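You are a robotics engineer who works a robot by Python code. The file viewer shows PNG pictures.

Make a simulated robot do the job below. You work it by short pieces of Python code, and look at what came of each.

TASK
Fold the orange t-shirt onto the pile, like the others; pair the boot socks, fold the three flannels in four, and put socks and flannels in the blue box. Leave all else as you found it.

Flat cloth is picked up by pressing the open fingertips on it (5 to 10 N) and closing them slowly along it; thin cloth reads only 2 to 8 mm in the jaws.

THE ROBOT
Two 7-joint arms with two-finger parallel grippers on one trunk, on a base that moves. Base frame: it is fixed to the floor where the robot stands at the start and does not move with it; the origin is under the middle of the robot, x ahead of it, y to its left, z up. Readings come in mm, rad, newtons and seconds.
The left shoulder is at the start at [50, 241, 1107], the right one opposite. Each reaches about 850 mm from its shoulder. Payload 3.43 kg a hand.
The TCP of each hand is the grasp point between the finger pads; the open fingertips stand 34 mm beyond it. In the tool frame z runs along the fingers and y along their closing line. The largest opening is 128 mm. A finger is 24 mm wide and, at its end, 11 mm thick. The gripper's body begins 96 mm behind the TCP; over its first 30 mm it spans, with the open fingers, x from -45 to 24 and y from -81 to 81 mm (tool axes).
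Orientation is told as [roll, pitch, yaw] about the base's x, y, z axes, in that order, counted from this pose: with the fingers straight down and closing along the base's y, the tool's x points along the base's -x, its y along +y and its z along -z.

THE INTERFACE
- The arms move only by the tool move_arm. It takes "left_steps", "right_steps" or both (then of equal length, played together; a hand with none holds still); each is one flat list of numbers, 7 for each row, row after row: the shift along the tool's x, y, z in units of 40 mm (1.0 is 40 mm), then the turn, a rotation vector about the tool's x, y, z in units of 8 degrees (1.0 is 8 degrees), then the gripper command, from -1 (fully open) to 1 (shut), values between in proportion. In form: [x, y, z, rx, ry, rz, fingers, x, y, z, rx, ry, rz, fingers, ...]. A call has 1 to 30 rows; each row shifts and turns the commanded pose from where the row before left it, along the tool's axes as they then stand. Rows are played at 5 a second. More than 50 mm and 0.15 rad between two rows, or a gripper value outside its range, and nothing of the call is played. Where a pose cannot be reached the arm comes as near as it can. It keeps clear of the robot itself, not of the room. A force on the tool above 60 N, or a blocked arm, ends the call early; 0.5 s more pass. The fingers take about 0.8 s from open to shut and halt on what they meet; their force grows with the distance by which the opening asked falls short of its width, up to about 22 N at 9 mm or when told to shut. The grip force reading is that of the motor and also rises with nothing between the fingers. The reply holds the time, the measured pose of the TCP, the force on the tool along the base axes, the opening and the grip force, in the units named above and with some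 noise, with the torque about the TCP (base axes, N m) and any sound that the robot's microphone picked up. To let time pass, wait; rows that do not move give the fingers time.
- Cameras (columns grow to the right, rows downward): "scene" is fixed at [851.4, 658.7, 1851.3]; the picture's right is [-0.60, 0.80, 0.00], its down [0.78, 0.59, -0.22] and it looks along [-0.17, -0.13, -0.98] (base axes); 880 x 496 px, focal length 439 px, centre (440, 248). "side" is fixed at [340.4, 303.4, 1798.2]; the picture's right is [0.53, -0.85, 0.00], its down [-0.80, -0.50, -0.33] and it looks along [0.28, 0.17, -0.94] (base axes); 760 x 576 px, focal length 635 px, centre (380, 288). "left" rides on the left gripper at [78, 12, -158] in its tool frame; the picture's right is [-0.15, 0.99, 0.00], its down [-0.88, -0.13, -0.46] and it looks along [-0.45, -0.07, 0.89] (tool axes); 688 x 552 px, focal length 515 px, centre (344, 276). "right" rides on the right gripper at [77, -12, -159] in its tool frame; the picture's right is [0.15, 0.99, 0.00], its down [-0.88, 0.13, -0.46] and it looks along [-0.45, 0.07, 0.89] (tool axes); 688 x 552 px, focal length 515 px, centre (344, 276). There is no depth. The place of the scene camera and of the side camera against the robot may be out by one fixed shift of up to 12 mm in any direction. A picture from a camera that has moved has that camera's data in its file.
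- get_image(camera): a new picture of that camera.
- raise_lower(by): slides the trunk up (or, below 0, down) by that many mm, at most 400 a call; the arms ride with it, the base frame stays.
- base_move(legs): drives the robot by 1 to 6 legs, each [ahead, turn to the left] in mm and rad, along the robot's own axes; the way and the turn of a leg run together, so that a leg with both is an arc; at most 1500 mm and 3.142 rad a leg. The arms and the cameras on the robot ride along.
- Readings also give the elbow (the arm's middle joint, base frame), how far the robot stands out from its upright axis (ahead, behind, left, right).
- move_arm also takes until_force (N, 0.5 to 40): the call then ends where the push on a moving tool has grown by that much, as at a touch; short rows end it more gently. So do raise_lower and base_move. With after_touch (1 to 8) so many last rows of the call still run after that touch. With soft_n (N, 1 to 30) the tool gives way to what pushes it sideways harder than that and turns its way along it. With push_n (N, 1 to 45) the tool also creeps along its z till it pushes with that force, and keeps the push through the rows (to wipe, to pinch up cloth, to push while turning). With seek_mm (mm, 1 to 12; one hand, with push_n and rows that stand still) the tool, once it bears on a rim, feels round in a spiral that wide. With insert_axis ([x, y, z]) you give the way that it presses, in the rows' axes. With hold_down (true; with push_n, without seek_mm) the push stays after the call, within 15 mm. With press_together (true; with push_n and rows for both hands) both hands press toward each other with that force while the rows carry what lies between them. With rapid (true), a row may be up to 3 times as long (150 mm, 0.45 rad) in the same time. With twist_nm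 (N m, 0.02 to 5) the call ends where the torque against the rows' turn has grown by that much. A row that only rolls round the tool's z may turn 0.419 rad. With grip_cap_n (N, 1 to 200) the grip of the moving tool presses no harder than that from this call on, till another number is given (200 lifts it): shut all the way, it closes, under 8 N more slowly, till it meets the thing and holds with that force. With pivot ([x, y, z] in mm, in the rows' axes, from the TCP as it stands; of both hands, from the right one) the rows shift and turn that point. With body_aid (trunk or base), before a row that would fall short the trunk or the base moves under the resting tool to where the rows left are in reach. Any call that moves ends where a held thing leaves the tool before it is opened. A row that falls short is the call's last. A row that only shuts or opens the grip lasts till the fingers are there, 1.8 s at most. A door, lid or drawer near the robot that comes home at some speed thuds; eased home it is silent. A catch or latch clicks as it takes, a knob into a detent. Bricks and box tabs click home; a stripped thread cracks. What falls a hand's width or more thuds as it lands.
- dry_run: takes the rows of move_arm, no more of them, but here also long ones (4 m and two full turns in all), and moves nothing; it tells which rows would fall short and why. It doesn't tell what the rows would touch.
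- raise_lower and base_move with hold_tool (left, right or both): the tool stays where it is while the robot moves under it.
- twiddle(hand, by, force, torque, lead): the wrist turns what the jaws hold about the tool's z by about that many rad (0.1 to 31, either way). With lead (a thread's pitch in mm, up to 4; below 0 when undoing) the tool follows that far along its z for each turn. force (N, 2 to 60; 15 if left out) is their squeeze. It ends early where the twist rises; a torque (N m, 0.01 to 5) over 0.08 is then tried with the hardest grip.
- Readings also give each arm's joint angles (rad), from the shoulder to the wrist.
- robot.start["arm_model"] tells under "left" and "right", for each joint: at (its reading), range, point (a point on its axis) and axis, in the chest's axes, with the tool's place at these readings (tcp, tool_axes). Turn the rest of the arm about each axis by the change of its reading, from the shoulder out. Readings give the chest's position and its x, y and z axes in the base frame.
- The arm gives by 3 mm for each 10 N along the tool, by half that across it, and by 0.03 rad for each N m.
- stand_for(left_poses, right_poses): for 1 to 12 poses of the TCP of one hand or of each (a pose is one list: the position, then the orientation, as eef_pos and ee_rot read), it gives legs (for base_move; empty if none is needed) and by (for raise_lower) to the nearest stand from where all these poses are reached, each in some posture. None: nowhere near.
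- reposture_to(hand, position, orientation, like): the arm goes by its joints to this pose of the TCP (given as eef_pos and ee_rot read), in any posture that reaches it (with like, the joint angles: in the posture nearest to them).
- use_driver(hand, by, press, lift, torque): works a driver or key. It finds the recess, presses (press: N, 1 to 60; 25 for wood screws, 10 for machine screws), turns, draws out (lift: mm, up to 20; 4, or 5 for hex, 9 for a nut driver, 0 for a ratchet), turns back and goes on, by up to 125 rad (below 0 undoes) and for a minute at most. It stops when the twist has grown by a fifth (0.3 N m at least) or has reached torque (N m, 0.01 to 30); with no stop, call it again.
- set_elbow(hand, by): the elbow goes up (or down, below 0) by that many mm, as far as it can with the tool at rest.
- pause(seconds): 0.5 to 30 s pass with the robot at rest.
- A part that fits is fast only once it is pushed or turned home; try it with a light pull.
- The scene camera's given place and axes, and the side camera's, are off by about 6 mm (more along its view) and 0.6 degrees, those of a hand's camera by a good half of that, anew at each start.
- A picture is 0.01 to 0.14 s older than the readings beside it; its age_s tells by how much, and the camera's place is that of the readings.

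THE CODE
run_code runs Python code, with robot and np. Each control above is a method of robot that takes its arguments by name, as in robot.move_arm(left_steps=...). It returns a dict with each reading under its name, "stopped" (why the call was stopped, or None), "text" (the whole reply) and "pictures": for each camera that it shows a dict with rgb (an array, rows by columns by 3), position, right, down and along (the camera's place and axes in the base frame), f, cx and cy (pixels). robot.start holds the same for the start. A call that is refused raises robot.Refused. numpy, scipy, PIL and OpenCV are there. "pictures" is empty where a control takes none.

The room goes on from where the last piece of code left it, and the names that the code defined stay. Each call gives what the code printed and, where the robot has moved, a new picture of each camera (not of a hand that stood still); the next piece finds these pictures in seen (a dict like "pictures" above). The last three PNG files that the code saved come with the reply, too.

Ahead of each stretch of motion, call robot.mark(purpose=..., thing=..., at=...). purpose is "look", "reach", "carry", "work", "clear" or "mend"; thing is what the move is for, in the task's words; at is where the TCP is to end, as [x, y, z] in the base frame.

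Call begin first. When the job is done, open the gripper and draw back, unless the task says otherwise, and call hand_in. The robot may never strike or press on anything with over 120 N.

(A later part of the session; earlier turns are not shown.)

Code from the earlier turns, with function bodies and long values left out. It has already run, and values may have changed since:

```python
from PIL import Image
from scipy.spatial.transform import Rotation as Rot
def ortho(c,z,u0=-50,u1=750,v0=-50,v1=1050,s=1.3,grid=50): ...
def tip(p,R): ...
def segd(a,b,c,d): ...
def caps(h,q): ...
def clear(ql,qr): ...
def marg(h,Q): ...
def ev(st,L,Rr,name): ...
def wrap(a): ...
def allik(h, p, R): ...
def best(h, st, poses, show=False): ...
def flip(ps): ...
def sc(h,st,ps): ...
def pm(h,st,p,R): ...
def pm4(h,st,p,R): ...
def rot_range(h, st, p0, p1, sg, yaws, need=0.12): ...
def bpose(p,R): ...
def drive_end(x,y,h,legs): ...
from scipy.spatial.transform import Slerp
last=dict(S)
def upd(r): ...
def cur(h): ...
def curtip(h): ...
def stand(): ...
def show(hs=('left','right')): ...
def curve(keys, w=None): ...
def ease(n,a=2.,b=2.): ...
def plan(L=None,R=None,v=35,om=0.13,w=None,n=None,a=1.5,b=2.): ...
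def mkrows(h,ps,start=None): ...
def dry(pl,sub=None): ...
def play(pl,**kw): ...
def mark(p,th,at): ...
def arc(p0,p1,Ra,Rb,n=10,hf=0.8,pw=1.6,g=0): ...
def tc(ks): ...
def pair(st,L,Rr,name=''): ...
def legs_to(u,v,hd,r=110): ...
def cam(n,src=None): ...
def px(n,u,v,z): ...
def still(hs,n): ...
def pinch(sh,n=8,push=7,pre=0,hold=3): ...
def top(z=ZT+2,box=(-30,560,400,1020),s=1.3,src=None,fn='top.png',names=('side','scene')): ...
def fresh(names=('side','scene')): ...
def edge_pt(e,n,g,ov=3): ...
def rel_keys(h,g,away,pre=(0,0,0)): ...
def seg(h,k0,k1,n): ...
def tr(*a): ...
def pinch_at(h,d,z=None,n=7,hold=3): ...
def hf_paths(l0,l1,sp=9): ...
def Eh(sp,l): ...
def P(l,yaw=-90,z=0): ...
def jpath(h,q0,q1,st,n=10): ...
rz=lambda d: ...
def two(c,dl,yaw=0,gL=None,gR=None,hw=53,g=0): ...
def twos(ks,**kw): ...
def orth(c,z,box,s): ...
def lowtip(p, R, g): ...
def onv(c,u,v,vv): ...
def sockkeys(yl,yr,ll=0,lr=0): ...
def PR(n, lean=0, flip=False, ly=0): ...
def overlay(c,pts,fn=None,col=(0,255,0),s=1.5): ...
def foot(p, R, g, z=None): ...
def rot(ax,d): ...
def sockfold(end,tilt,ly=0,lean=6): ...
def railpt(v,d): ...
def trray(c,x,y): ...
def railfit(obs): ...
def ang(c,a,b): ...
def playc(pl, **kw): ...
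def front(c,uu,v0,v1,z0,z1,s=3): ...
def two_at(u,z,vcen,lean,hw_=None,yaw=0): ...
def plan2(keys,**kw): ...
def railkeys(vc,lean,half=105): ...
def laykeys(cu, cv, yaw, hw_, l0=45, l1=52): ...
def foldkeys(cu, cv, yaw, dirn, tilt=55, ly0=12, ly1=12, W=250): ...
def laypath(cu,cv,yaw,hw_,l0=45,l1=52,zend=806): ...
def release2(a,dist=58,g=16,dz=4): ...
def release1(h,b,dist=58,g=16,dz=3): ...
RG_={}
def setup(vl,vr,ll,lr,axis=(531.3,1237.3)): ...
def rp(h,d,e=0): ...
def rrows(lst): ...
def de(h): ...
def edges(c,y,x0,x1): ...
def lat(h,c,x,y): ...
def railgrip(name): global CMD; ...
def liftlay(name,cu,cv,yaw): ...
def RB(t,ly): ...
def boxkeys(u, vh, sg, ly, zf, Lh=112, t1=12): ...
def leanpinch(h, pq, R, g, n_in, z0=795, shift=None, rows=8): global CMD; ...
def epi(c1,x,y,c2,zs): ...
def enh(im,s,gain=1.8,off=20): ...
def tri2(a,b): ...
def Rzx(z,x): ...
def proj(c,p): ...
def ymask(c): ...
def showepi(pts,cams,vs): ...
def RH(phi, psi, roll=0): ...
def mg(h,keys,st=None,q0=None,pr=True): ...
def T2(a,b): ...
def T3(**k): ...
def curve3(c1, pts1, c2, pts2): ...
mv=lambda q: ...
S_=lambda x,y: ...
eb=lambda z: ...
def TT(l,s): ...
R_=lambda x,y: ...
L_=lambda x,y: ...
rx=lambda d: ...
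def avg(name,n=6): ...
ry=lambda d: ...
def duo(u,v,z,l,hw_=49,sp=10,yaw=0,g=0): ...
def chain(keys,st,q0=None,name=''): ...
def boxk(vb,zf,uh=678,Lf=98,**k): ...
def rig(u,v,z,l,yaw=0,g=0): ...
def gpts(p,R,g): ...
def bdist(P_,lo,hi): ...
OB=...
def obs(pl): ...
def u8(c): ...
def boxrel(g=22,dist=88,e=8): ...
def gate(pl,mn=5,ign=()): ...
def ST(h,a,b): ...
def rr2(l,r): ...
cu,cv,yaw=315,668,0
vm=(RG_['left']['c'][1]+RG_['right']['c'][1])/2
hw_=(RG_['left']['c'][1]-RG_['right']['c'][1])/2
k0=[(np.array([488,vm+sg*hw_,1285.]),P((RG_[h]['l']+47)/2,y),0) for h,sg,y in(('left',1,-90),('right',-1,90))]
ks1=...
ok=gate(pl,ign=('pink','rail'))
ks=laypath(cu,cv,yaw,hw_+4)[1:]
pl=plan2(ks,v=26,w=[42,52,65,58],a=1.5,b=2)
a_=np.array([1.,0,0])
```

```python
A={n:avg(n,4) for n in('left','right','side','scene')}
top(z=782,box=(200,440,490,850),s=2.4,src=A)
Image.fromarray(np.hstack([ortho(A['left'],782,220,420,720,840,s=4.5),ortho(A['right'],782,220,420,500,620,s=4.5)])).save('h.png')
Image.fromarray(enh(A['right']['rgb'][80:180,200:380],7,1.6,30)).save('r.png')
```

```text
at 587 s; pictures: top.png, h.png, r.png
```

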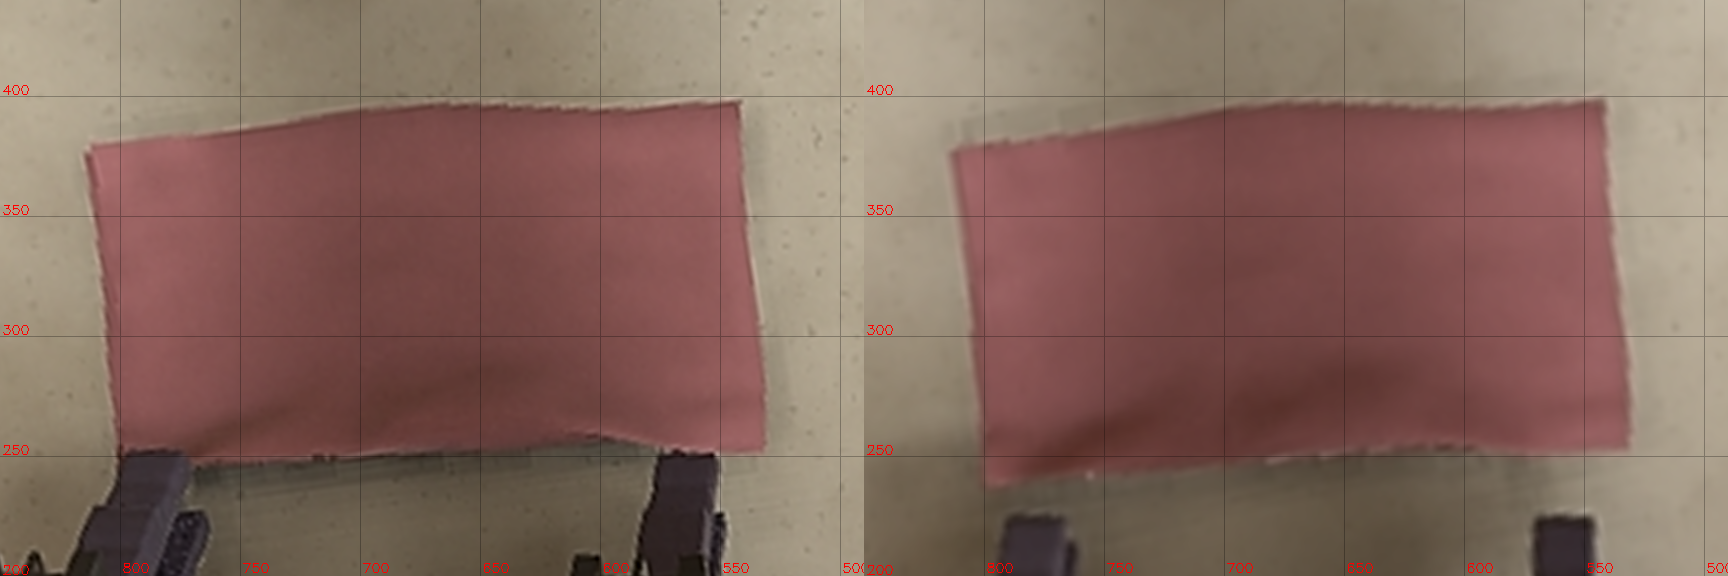

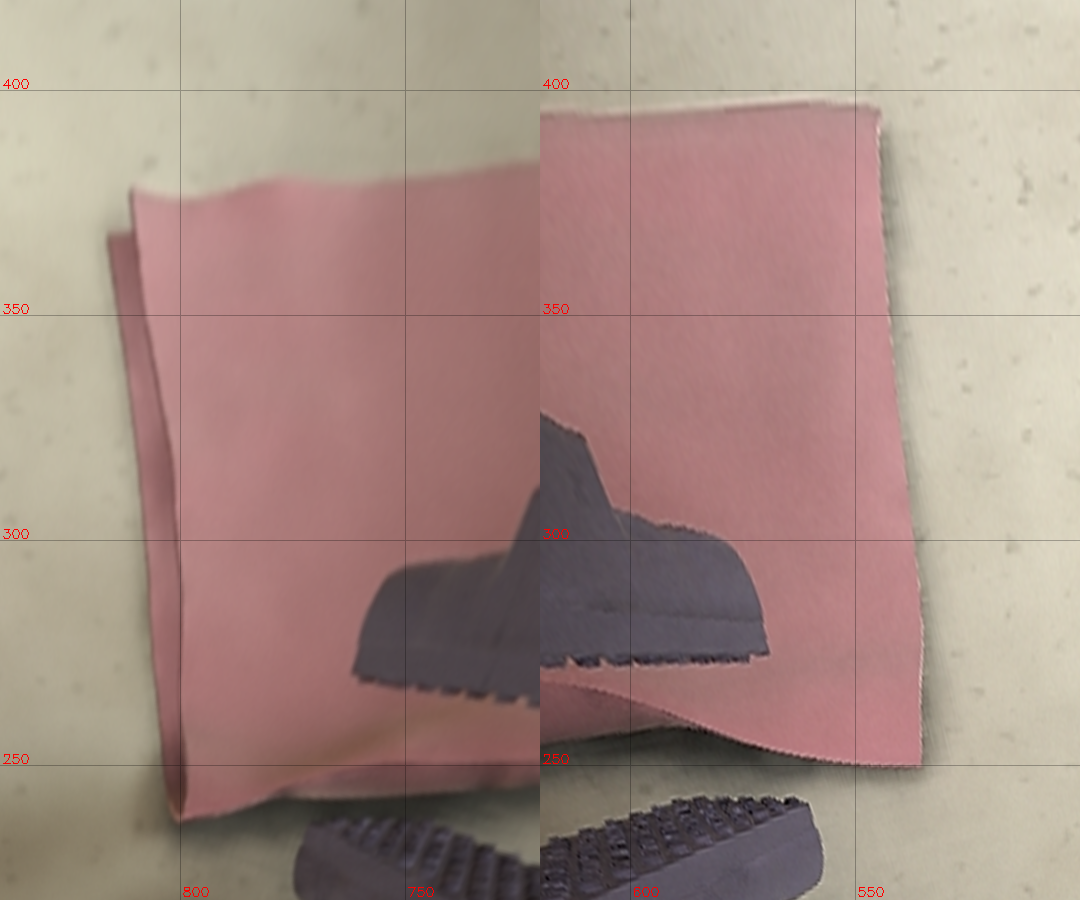

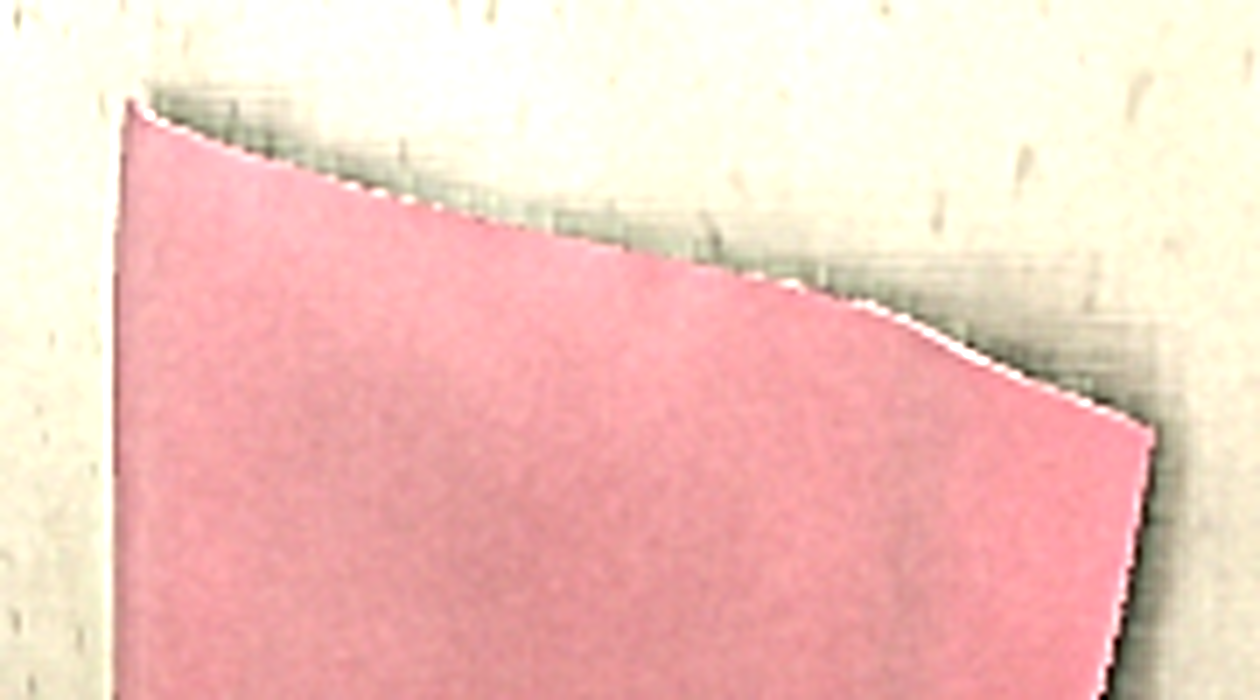

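```python
b_=np.array([-0.062,0.998,0]);n2=-b_[:2]
Ra=PR(n2,4.5,True,8);Rc=PR(n2,-69,True,8)
p0=np.array([321.5,562.,784.5])
RL=curtip('left')[1];slp=Slerp([0,1],Rot.from_matrix([RL,Ra]))
kL=[(np.array([250,745,862.]),slp(.3).as_matrix(),30),(np.array([298,640,875.]),slp(.78).as_matrix(),50),(p0+[-4,6,50],Ra,54),(p0,Ra,54)]
kR=[(np.array([232,505,862.]),P(40,90),25),(np.array([250,400,910.]),rx(7)@P(22,90),36),(np.array([260,355,928.]),rx(10)@P(12,90),44),(np.array([260,350,930.]),rx(10)@P(10,90),44)]
pl=plan(L=kL,R=kR,v=30,om=0.14,w=[120,150,110,70],a=1.5,b=3)
if gate(pl,ign=('pink',)):
    mark('reach','pink flannel',tip(p0,Ra)[0]);play(pl);show()
```

```text
nearest left front 147 arms 81
dry 21 rows: every row is in reach
["left joints allow a turn about the tool's z of: [4.189, 0.0]", "right joints allow a turn about the tool's z of: [3.84, -2.094]"]
miss {'left': [-0.1, -0.8, -0.1], 'right': [-0.2, 0.3, -0.1]}
t 591.9 stopped None stand [-196.11  646.77   -1.91 1222.5 ]
  left tip [321.45 561.23 784.41] z [ 0.14  0.07 -0.99] x [-0.99 -0.06 -0.14] F [-0.1  -0.72  1.5 ] gap 53.3 gf 0.1 q [ 0.96 -0.25 -1.1   0.87  0.58 -1.58  1.06]
  right tip [259.77 350.27 929.93] z [ 0.18  0.17 -0.97] x [-0.   -0.99 -0.17] F [ 1.57  1.05 -0.5 ] gap 44.7 gf 0.1 q [ 1.77  1.17 -1.91  1.94  1.59 -1.15 -0.83]
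at 592 s; pictures: scene, right, left, side
```

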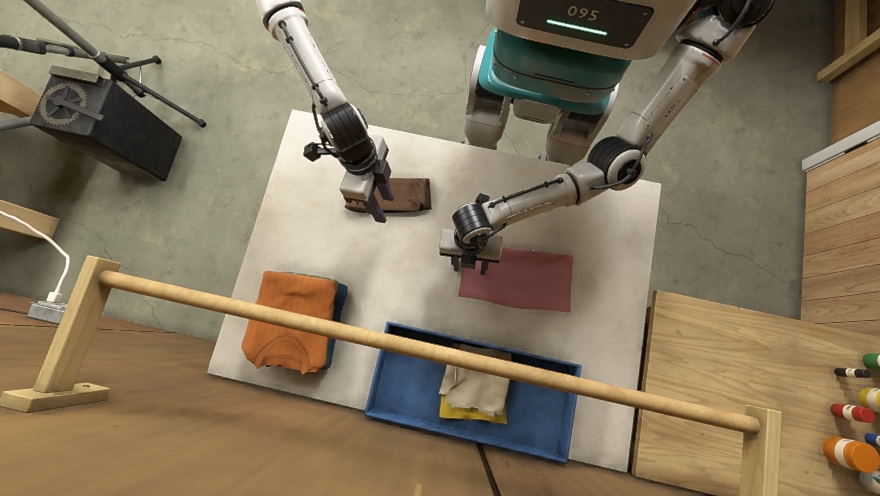

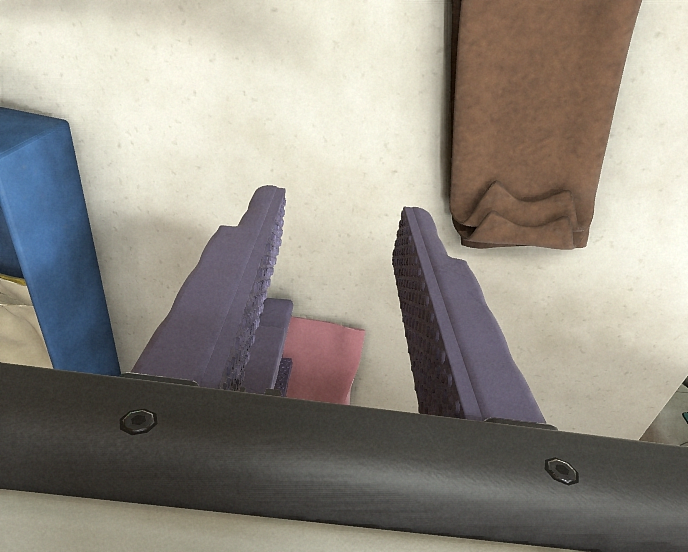

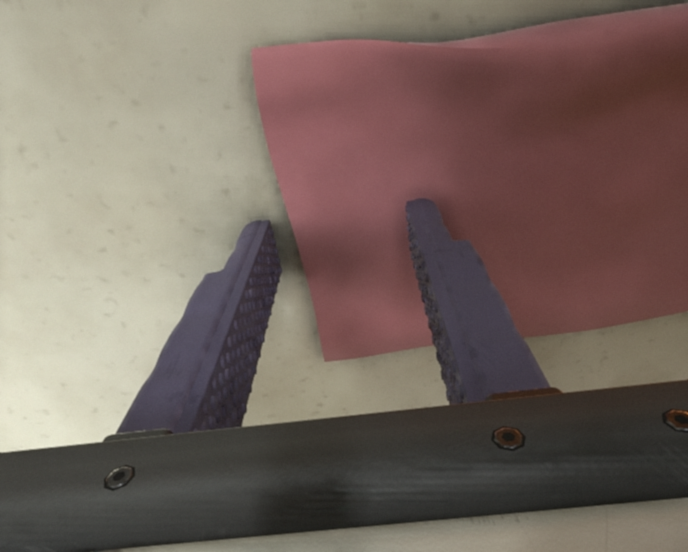

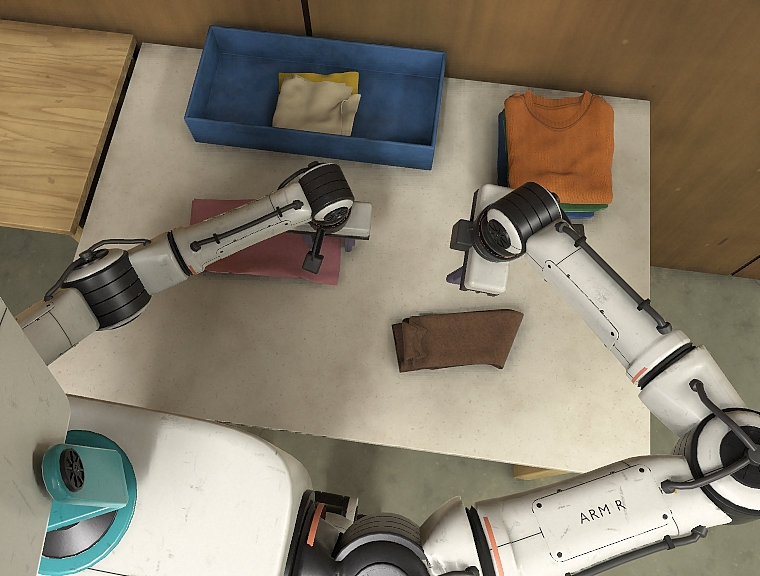

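```python
p1=np.array([310,782,808.])
mark('work','pink flannel',tip(p1+[0,0,15],Rc)[0])
pinch({'left':b_*25},n=9,push=7.5,pre=2,hold=4)
pq,Rq=curtip('left');Rb=PR(n2,-54,True,9)
full=arc([pq[0],pq[1],783],p1,Ra,Rb,n=14,hf=.85)
play({'left':[(pq+[0,2,8],Rq,0)]+full[1:4]});show(['left'])
```

```text
["left joints allow a turn about the tool's z of: [4.189, -1.396]"]
miss {'left': [0.9, -1.6, -1.7]}
t 595.1 stopped None stand [-196.11  646.77   -1.91 1222.5 ]
  left tip [320.8  584.58 782.71] z [ 0.14  0.07 -0.99] x [-0.99 -0.06 -0.14] F [-0.48 -2.3   7.4 ] gap 8.4 gf 20.4 q [ 0.93 -0.16 -1.09  0.99  0.58 -1.61  1.06]
["left joints allow a turn about the tool's z of: [4.363, -2.443]"]
miss {'left': [-0.0, 1.8, -3.6]}
t 597.0 stopped None stand [-196.11  646.77   -1.91 1222.5 ]
  left tip [318.47 628.67 834.49] z [ 0.15 -0.13 -0.98] x [-0.99 -0.06 -0.14] F [ 0.76 -1.    0.6 ] gap 3.5 gf 10.5 q [ 0.84  0.12 -0.94  1.44  0.7  -1.67  1.02]
at 597 s; pictures: scene, left, side
```

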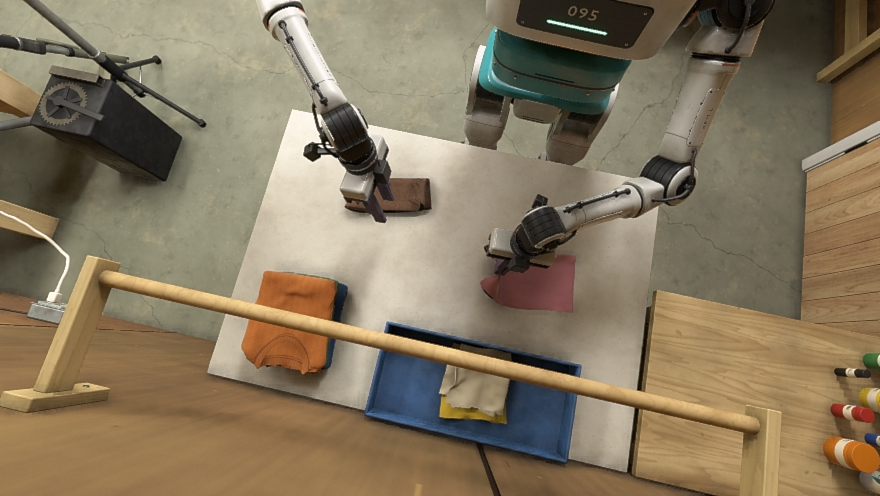

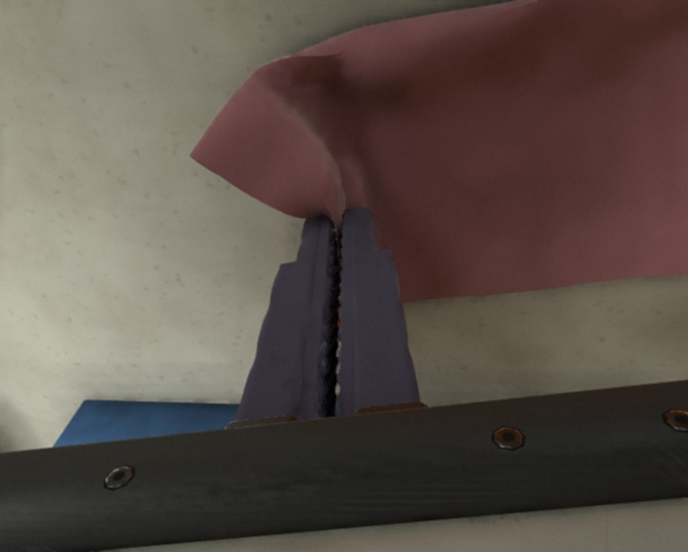

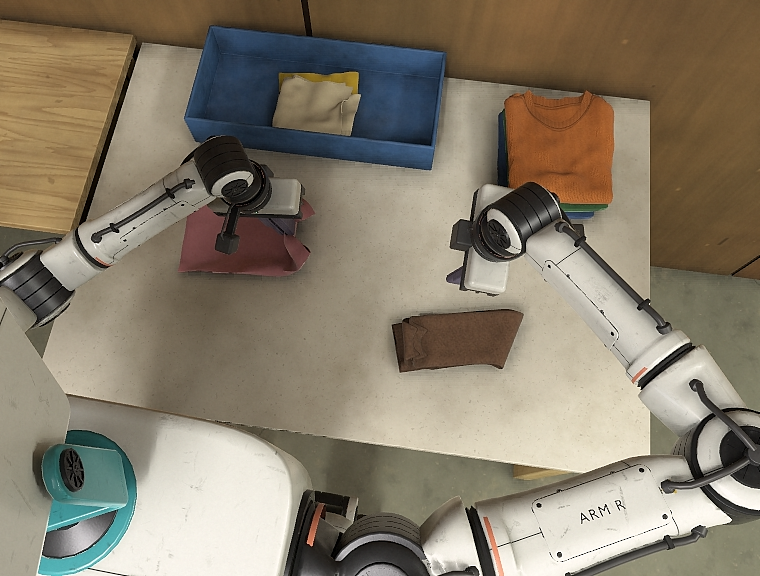

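```python
A={n:avg(n,5) for n in('left','right','side','scene')}
Image.fromarray(enh(A['right']['rgb'][270:420,220:420],6,1.6,20)).save('r.png')
Image.fromarray(np.hstack([enh(A['side']['rgb'][190:290,230:330],8,1.5,10),enh(A['scene']['rgb'][235:335,460:560],8,1.6,10)])).save('s.png')
top(z=782,box=(200,440,520,880),s=2.4,src=A)
```

```text
at 597 s; pictures: r.png, s.png, top.png
```

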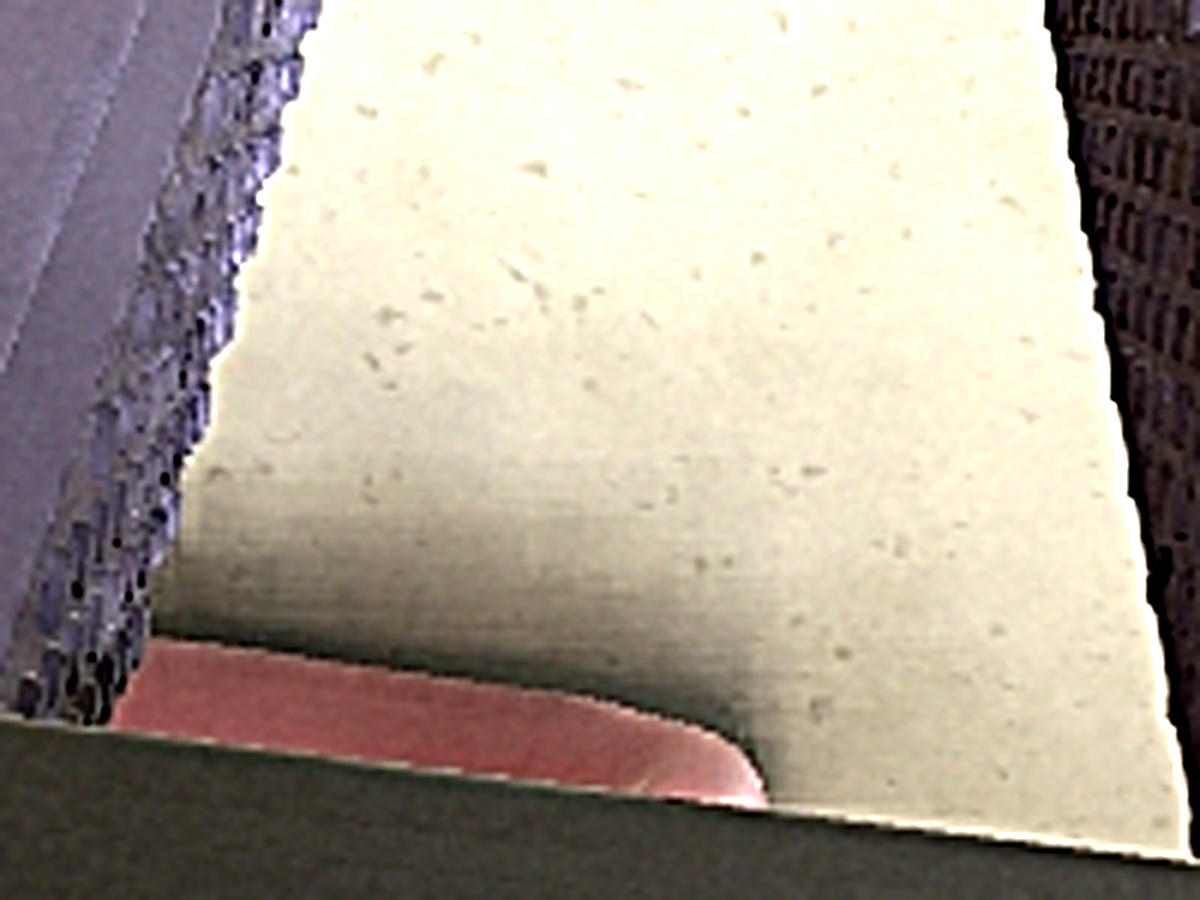

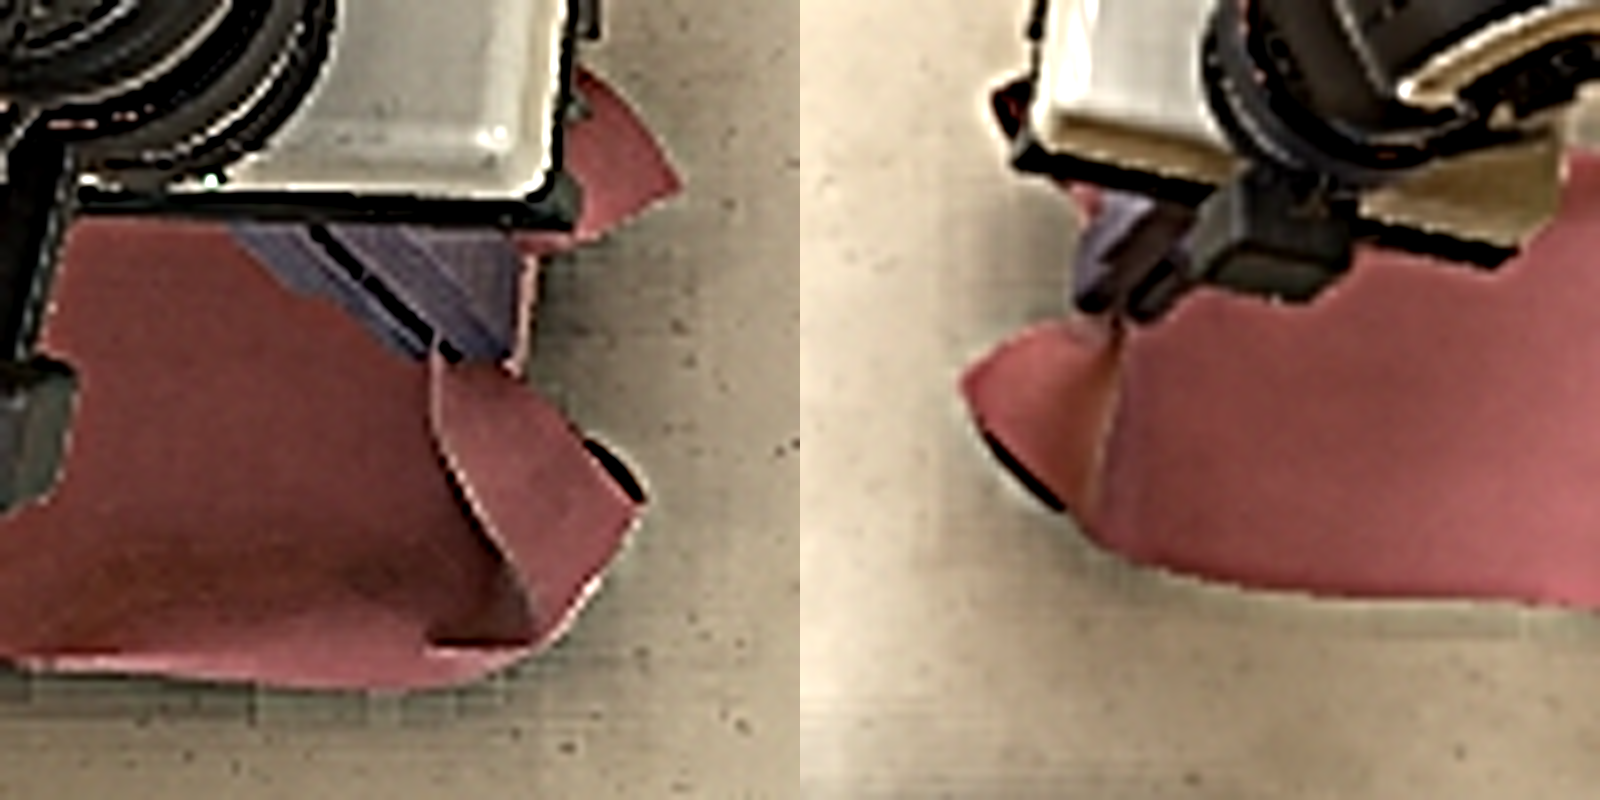

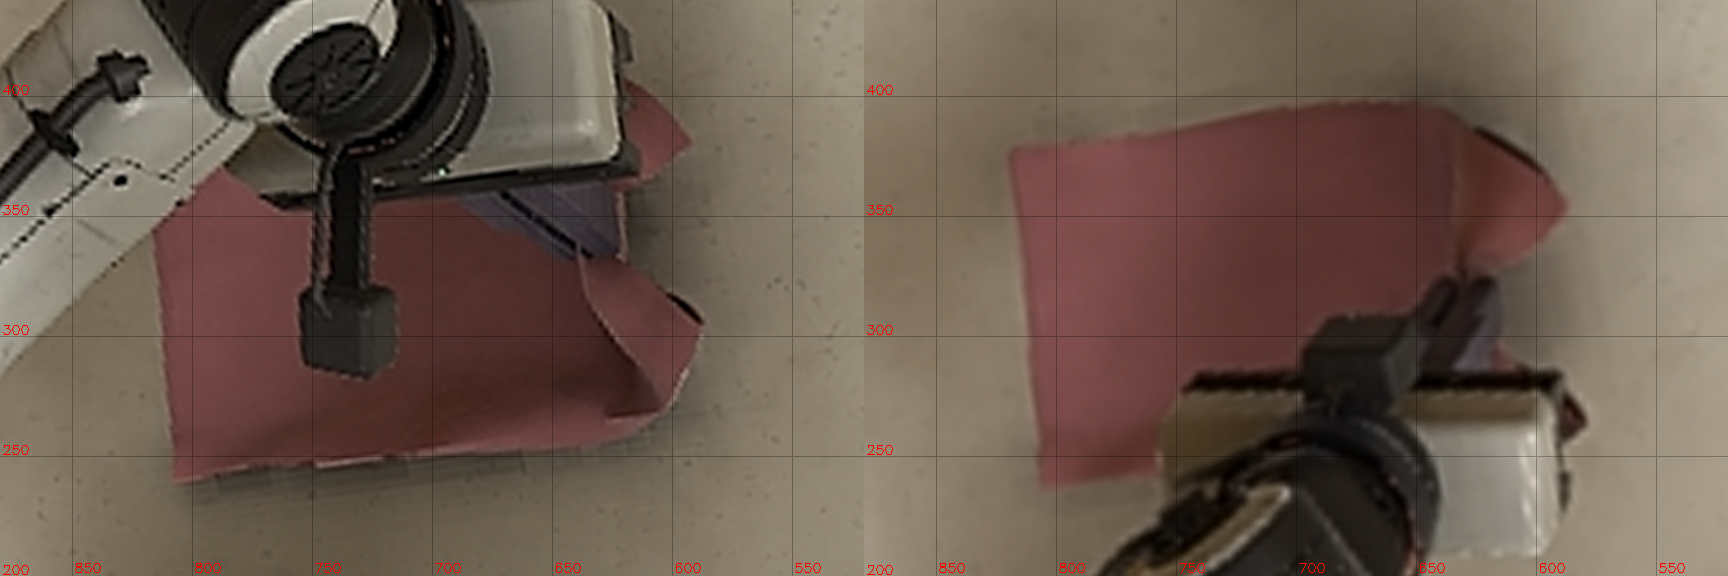

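```python
full=arc([pq[0],pq[1],783],[309,792,808],Ra,Rb,n=14,hf=.85)
sl=Slerp([0,1],Rot.from_matrix([full[3][1],Rc]))
rest=[(k[0]+[0,0,max(0,(i-6)/5)**2*15],sl(i/11).as_matrix(),0) for i,k in enumerate(full[4:],1)]
pl={'left':rest}
if gate(pl,ign=('pink',)): play(pl);show(['left'])
A={n:avg(n,4) for n in('side','left','scene')}
top(z=792,box=(190,440,630,890),s=3,src=A)
```

```text
nearest left front 161 arms 216
dry 11 rows: every row is in reach
["left joints allow a turn about the tool's z of: [2.618, -3.316]"]
miss {'left': [0.5, 0.5, -0.2]}
t 599.7 stopped None stand [-196.11  646.77   -1.91 1222.5 ]
  left tip [309.51 792.54 822.8 ] z [ 0.1  -0.93 -0.34] x [-0.99 -0.06 -0.14] F [ 6.11 -0.55  4.2 ] gap 3.1 gf 8.9 q [ 0.36  0.5  -0.2   1.11  1.77 -1.44 -0.24]
at 600 s; pictures: scene, left, side, top.png
```

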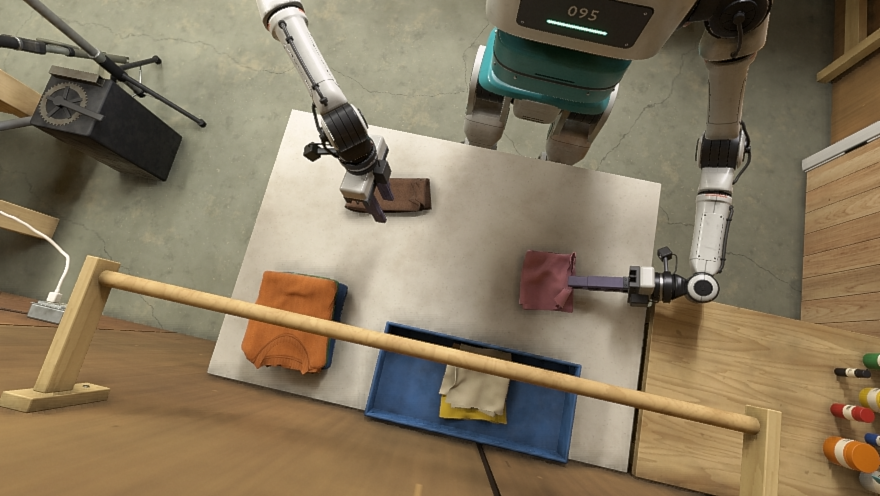

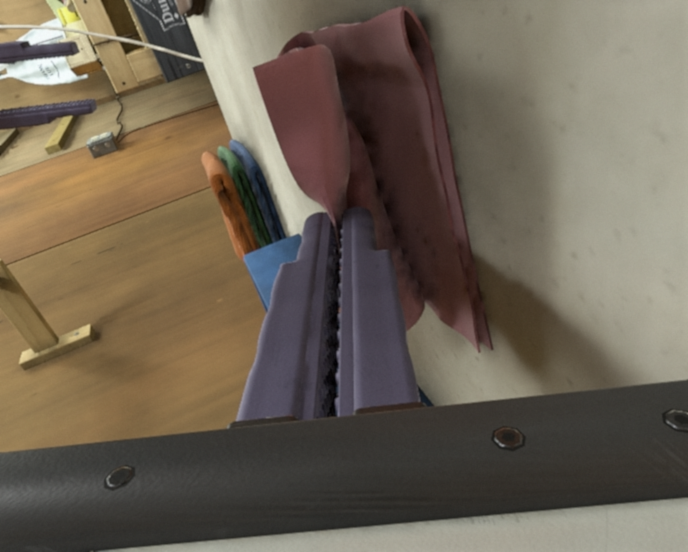

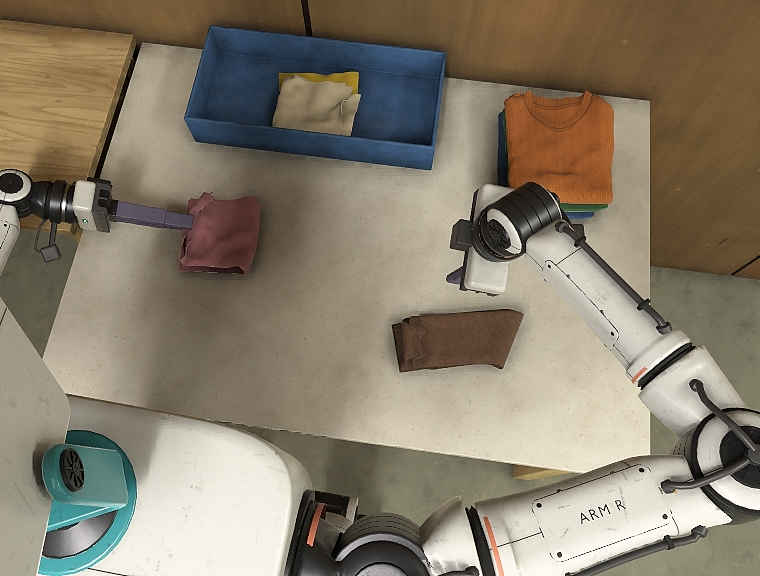

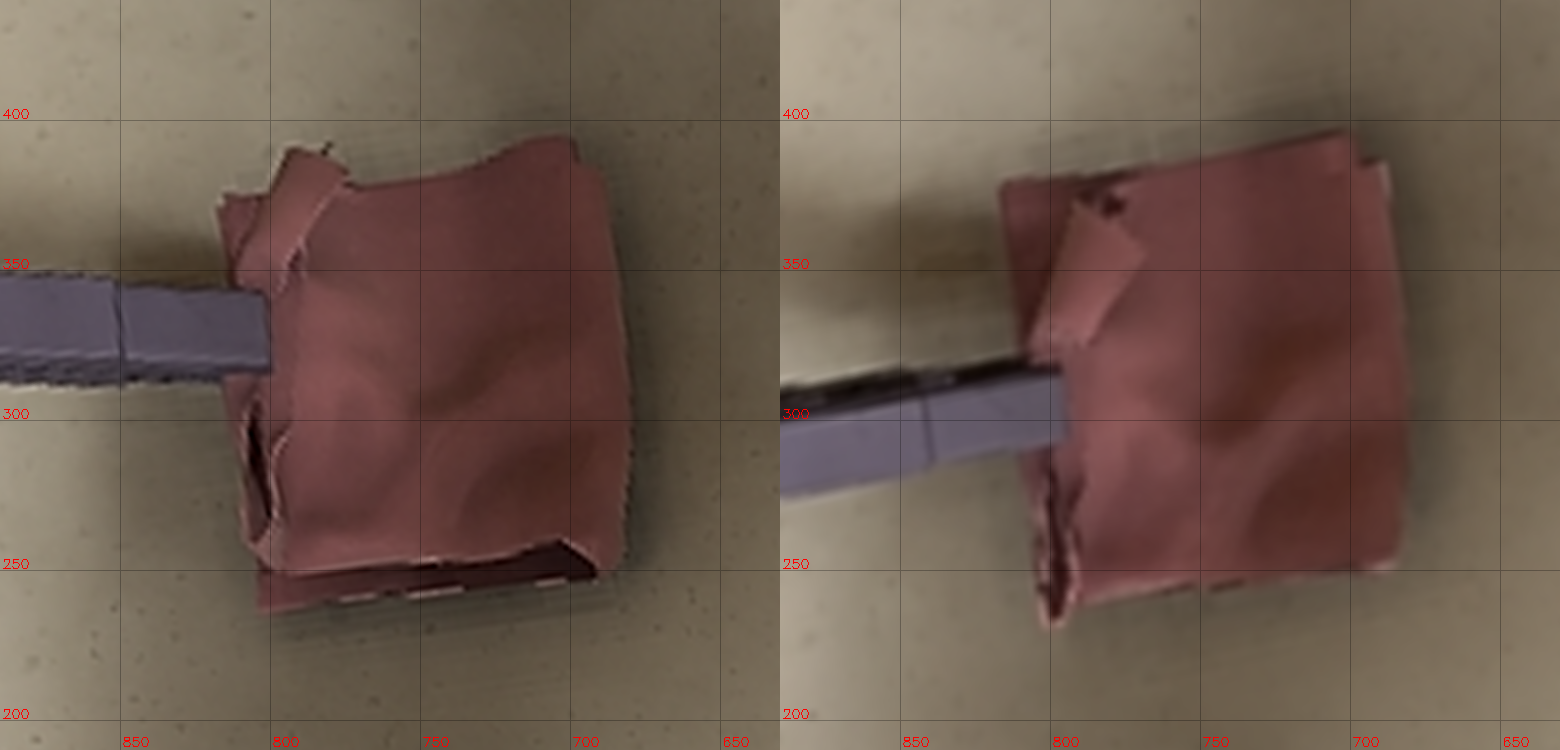

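```python
pq,Rq=curtip('left')
ps=[(pq+[0,0,1],Rc,16),(pq+[0,0,2],Rc,16),(pq+b_*3+[0,0,2],Rc,16)]+[(pq+b_*(3+66*s)+[0,0,2+7*s],Rc,16) for s in(.1,.25,.42,.6,.76,.9,1)]
mark('clear','pink flannel',tip(*ps[-1][:2])[0]);play({'left':ps});show(['left'])
A={n:avg(n,4) for n in('side','left','scene')}
top(z=792,box=(190,440,630,890),s=3,src=A)
```

```text
["left joints allow a turn about the tool's z of: [2.618, -3.316]"]
miss {'left': [-0.1, -0.9, -0.2]}
t 602.4 stopped None stand [-196.11  646.77   -1.91 1222.5 ]
  left tip [305.12 860.52 831.6 ] z [ 0.1  -0.93 -0.35] x [-0.99 -0.06 -0.14] F [ 7.11 -1.98  2.9 ] gap 16.1 gf 0.0 q [ 0.39  0.58 -0.14  1.    1.81 -1.57 -0.32]
at 602 s; pictures: scene, left, side, top.png
```

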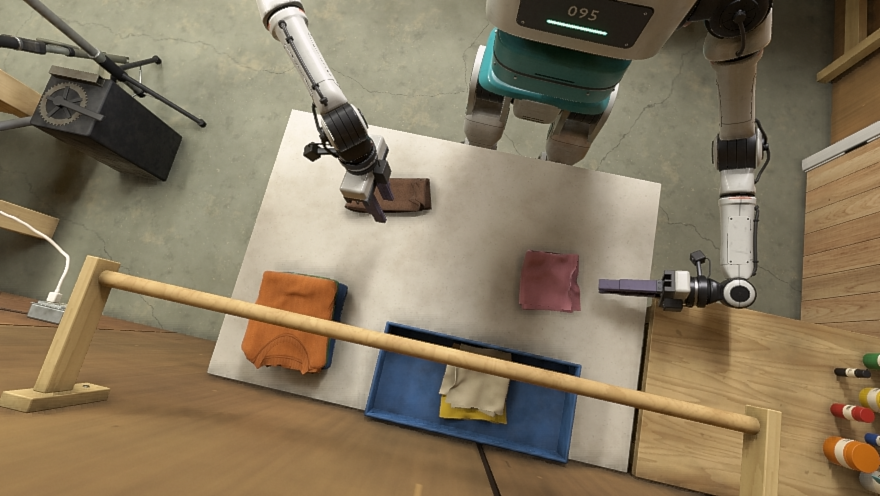

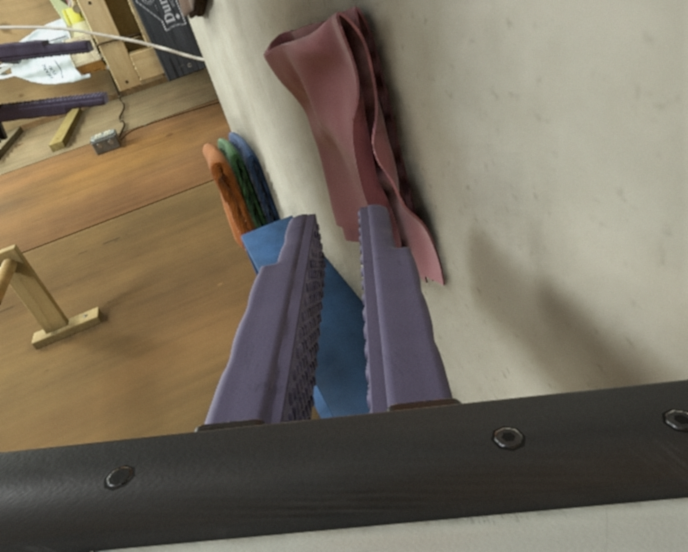

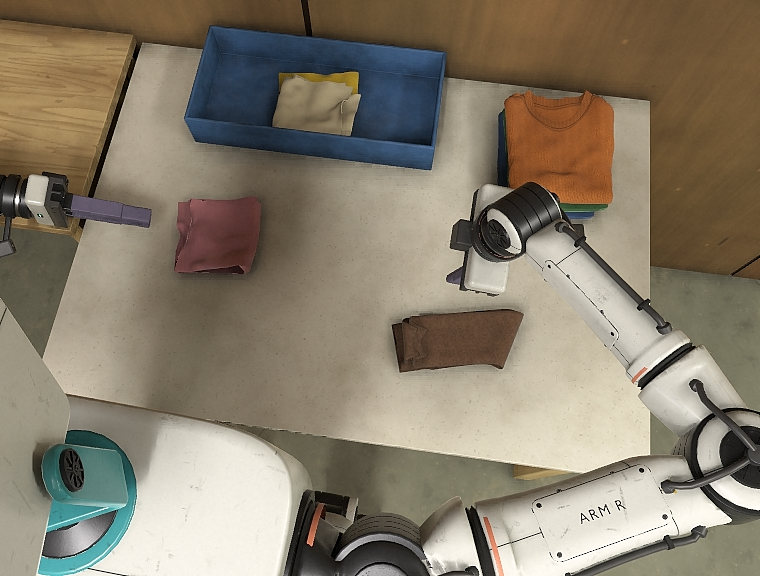

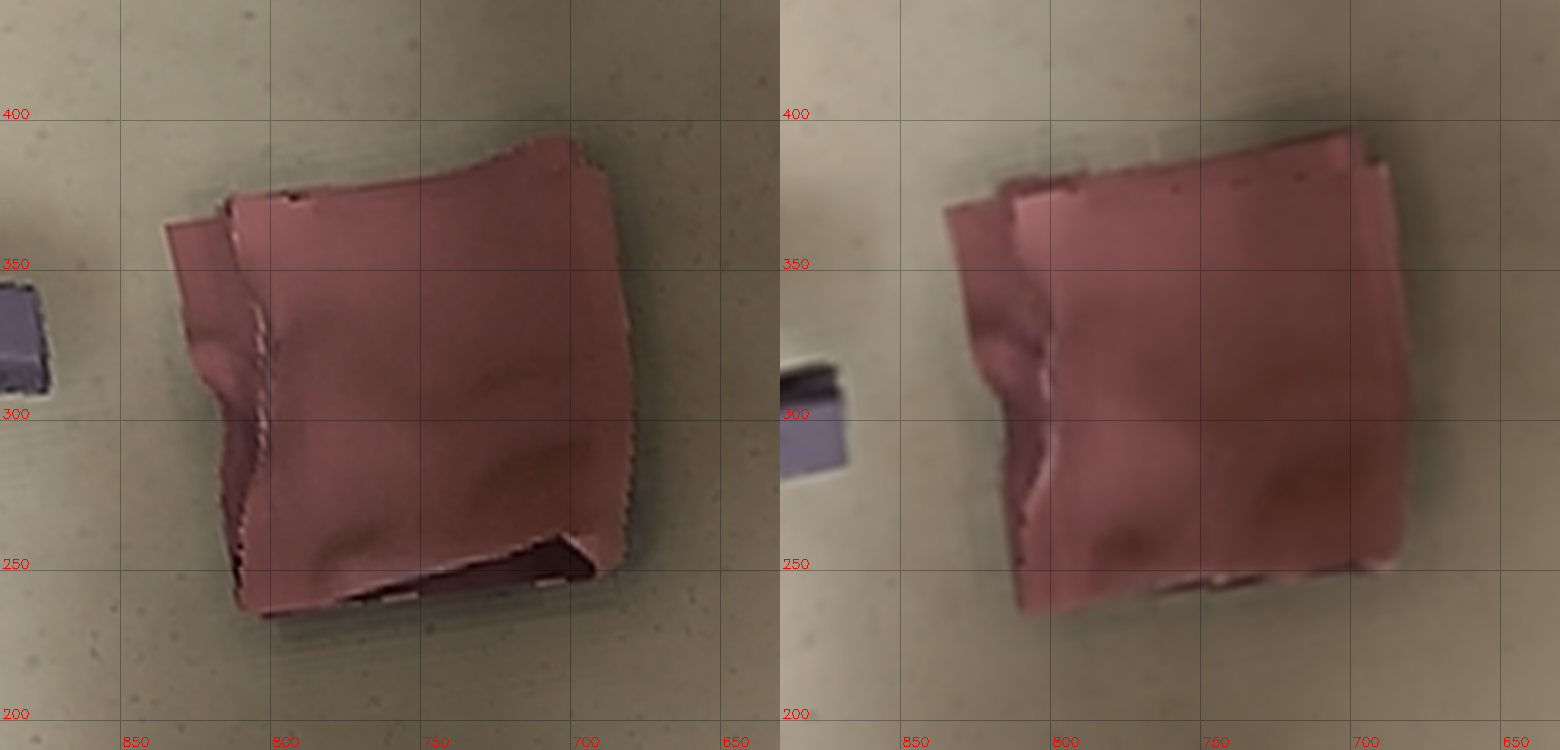

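```python
k=duo(261,755,952,6,hw_=42,sp=12,yaw=7,g=50)
kL=[(np.array([288,852,905.]),Rot.from_matrix([curtip('left')[1],k[0][1]]).mean().as_matrix(),34),k[0]]
kR=[(np.array([264,540,950.]),rx(11)@P(8,90),48),k[1]]
pl=plan(L=kL,R=kR,v=34,om=0.13,w=[1,1],a=2,b=3)
del OB['pink']
if gate(pl):
    mark('reach','pink flannel',tip(*duo(261,755,786,6,hw_=42,sp=12,yaw=7)[0][:2])[0]);play(pl);show()
    r=upd(robot.raise_lower(by=-107));show()
    A={n:avg(n,4) for n in('left','right')}
    Image.fromarray(np.vstack([np.hstack([ortho(A[h],z,215,405,655,855,s=3.2) for h in('left','right')]) for z in(786,804)])).save('h.png')
```

```text
nearest left front 174 arms 38
dry 16 rows: every row is in reach
["left joints allow a turn about the tool's z of: [2.618, -3.491]", "right joints allow a turn about the tool's z of: [3.84, -2.618]"]
miss {'left': [0.1, 0.2, -0.7], 'right': [-0.4, -0.3, 0.9]}
t 606.0 stopped None stand [-196.11  646.77   -1.91 1222.6 ]
  left tip [256.   796.88 951.33] z [ 0.13 -0.19 -0.97] x [-0.1   0.97 -0.21] F [1.65 0.25 0.9 ] gap 50.1 gf 0.0 q [ 0.94  0.75 -0.82  2.02  1.24 -1.77 -0.39]
  right tip [265.76 713.04 952.93] z [ 0.07  0.22 -0.97] x [ 0.14 -0.97 -0.21] F [ 1.77  1.51 -1.9 ] gap 50.5 gf 0.1 q [ 1.7   0.14 -1.75  1.53  1.69 -1.18 -0.37]
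t 607.9 stopped None stand [-196.11  646.77   -1.91 1115.5 ]
  left tip [256.01 796.82 845.65] z [ 0.13 -0.2  -0.97] x [-0.1   0.97 -0.21] F [ 2.51 -2.22  1.6 ] gap 50.1 gf 0.2 q [ 0.94  0.75 -0.82  2.02  1.25 -1.77 -0.39]
  right tip [266.73 713.11 846.24] z [ 0.07  0.22 -0.97] x [ 0.14 -0.97 -0.21] F [ 0.45  1.99 -1.4 ] gap 50.5 gf 0.0 q [ 1.71  0.14 -1.76  1.53  1.7  -1.18 -0.37]
at 608 s; pictures: scene, right, left, side, h.png
```

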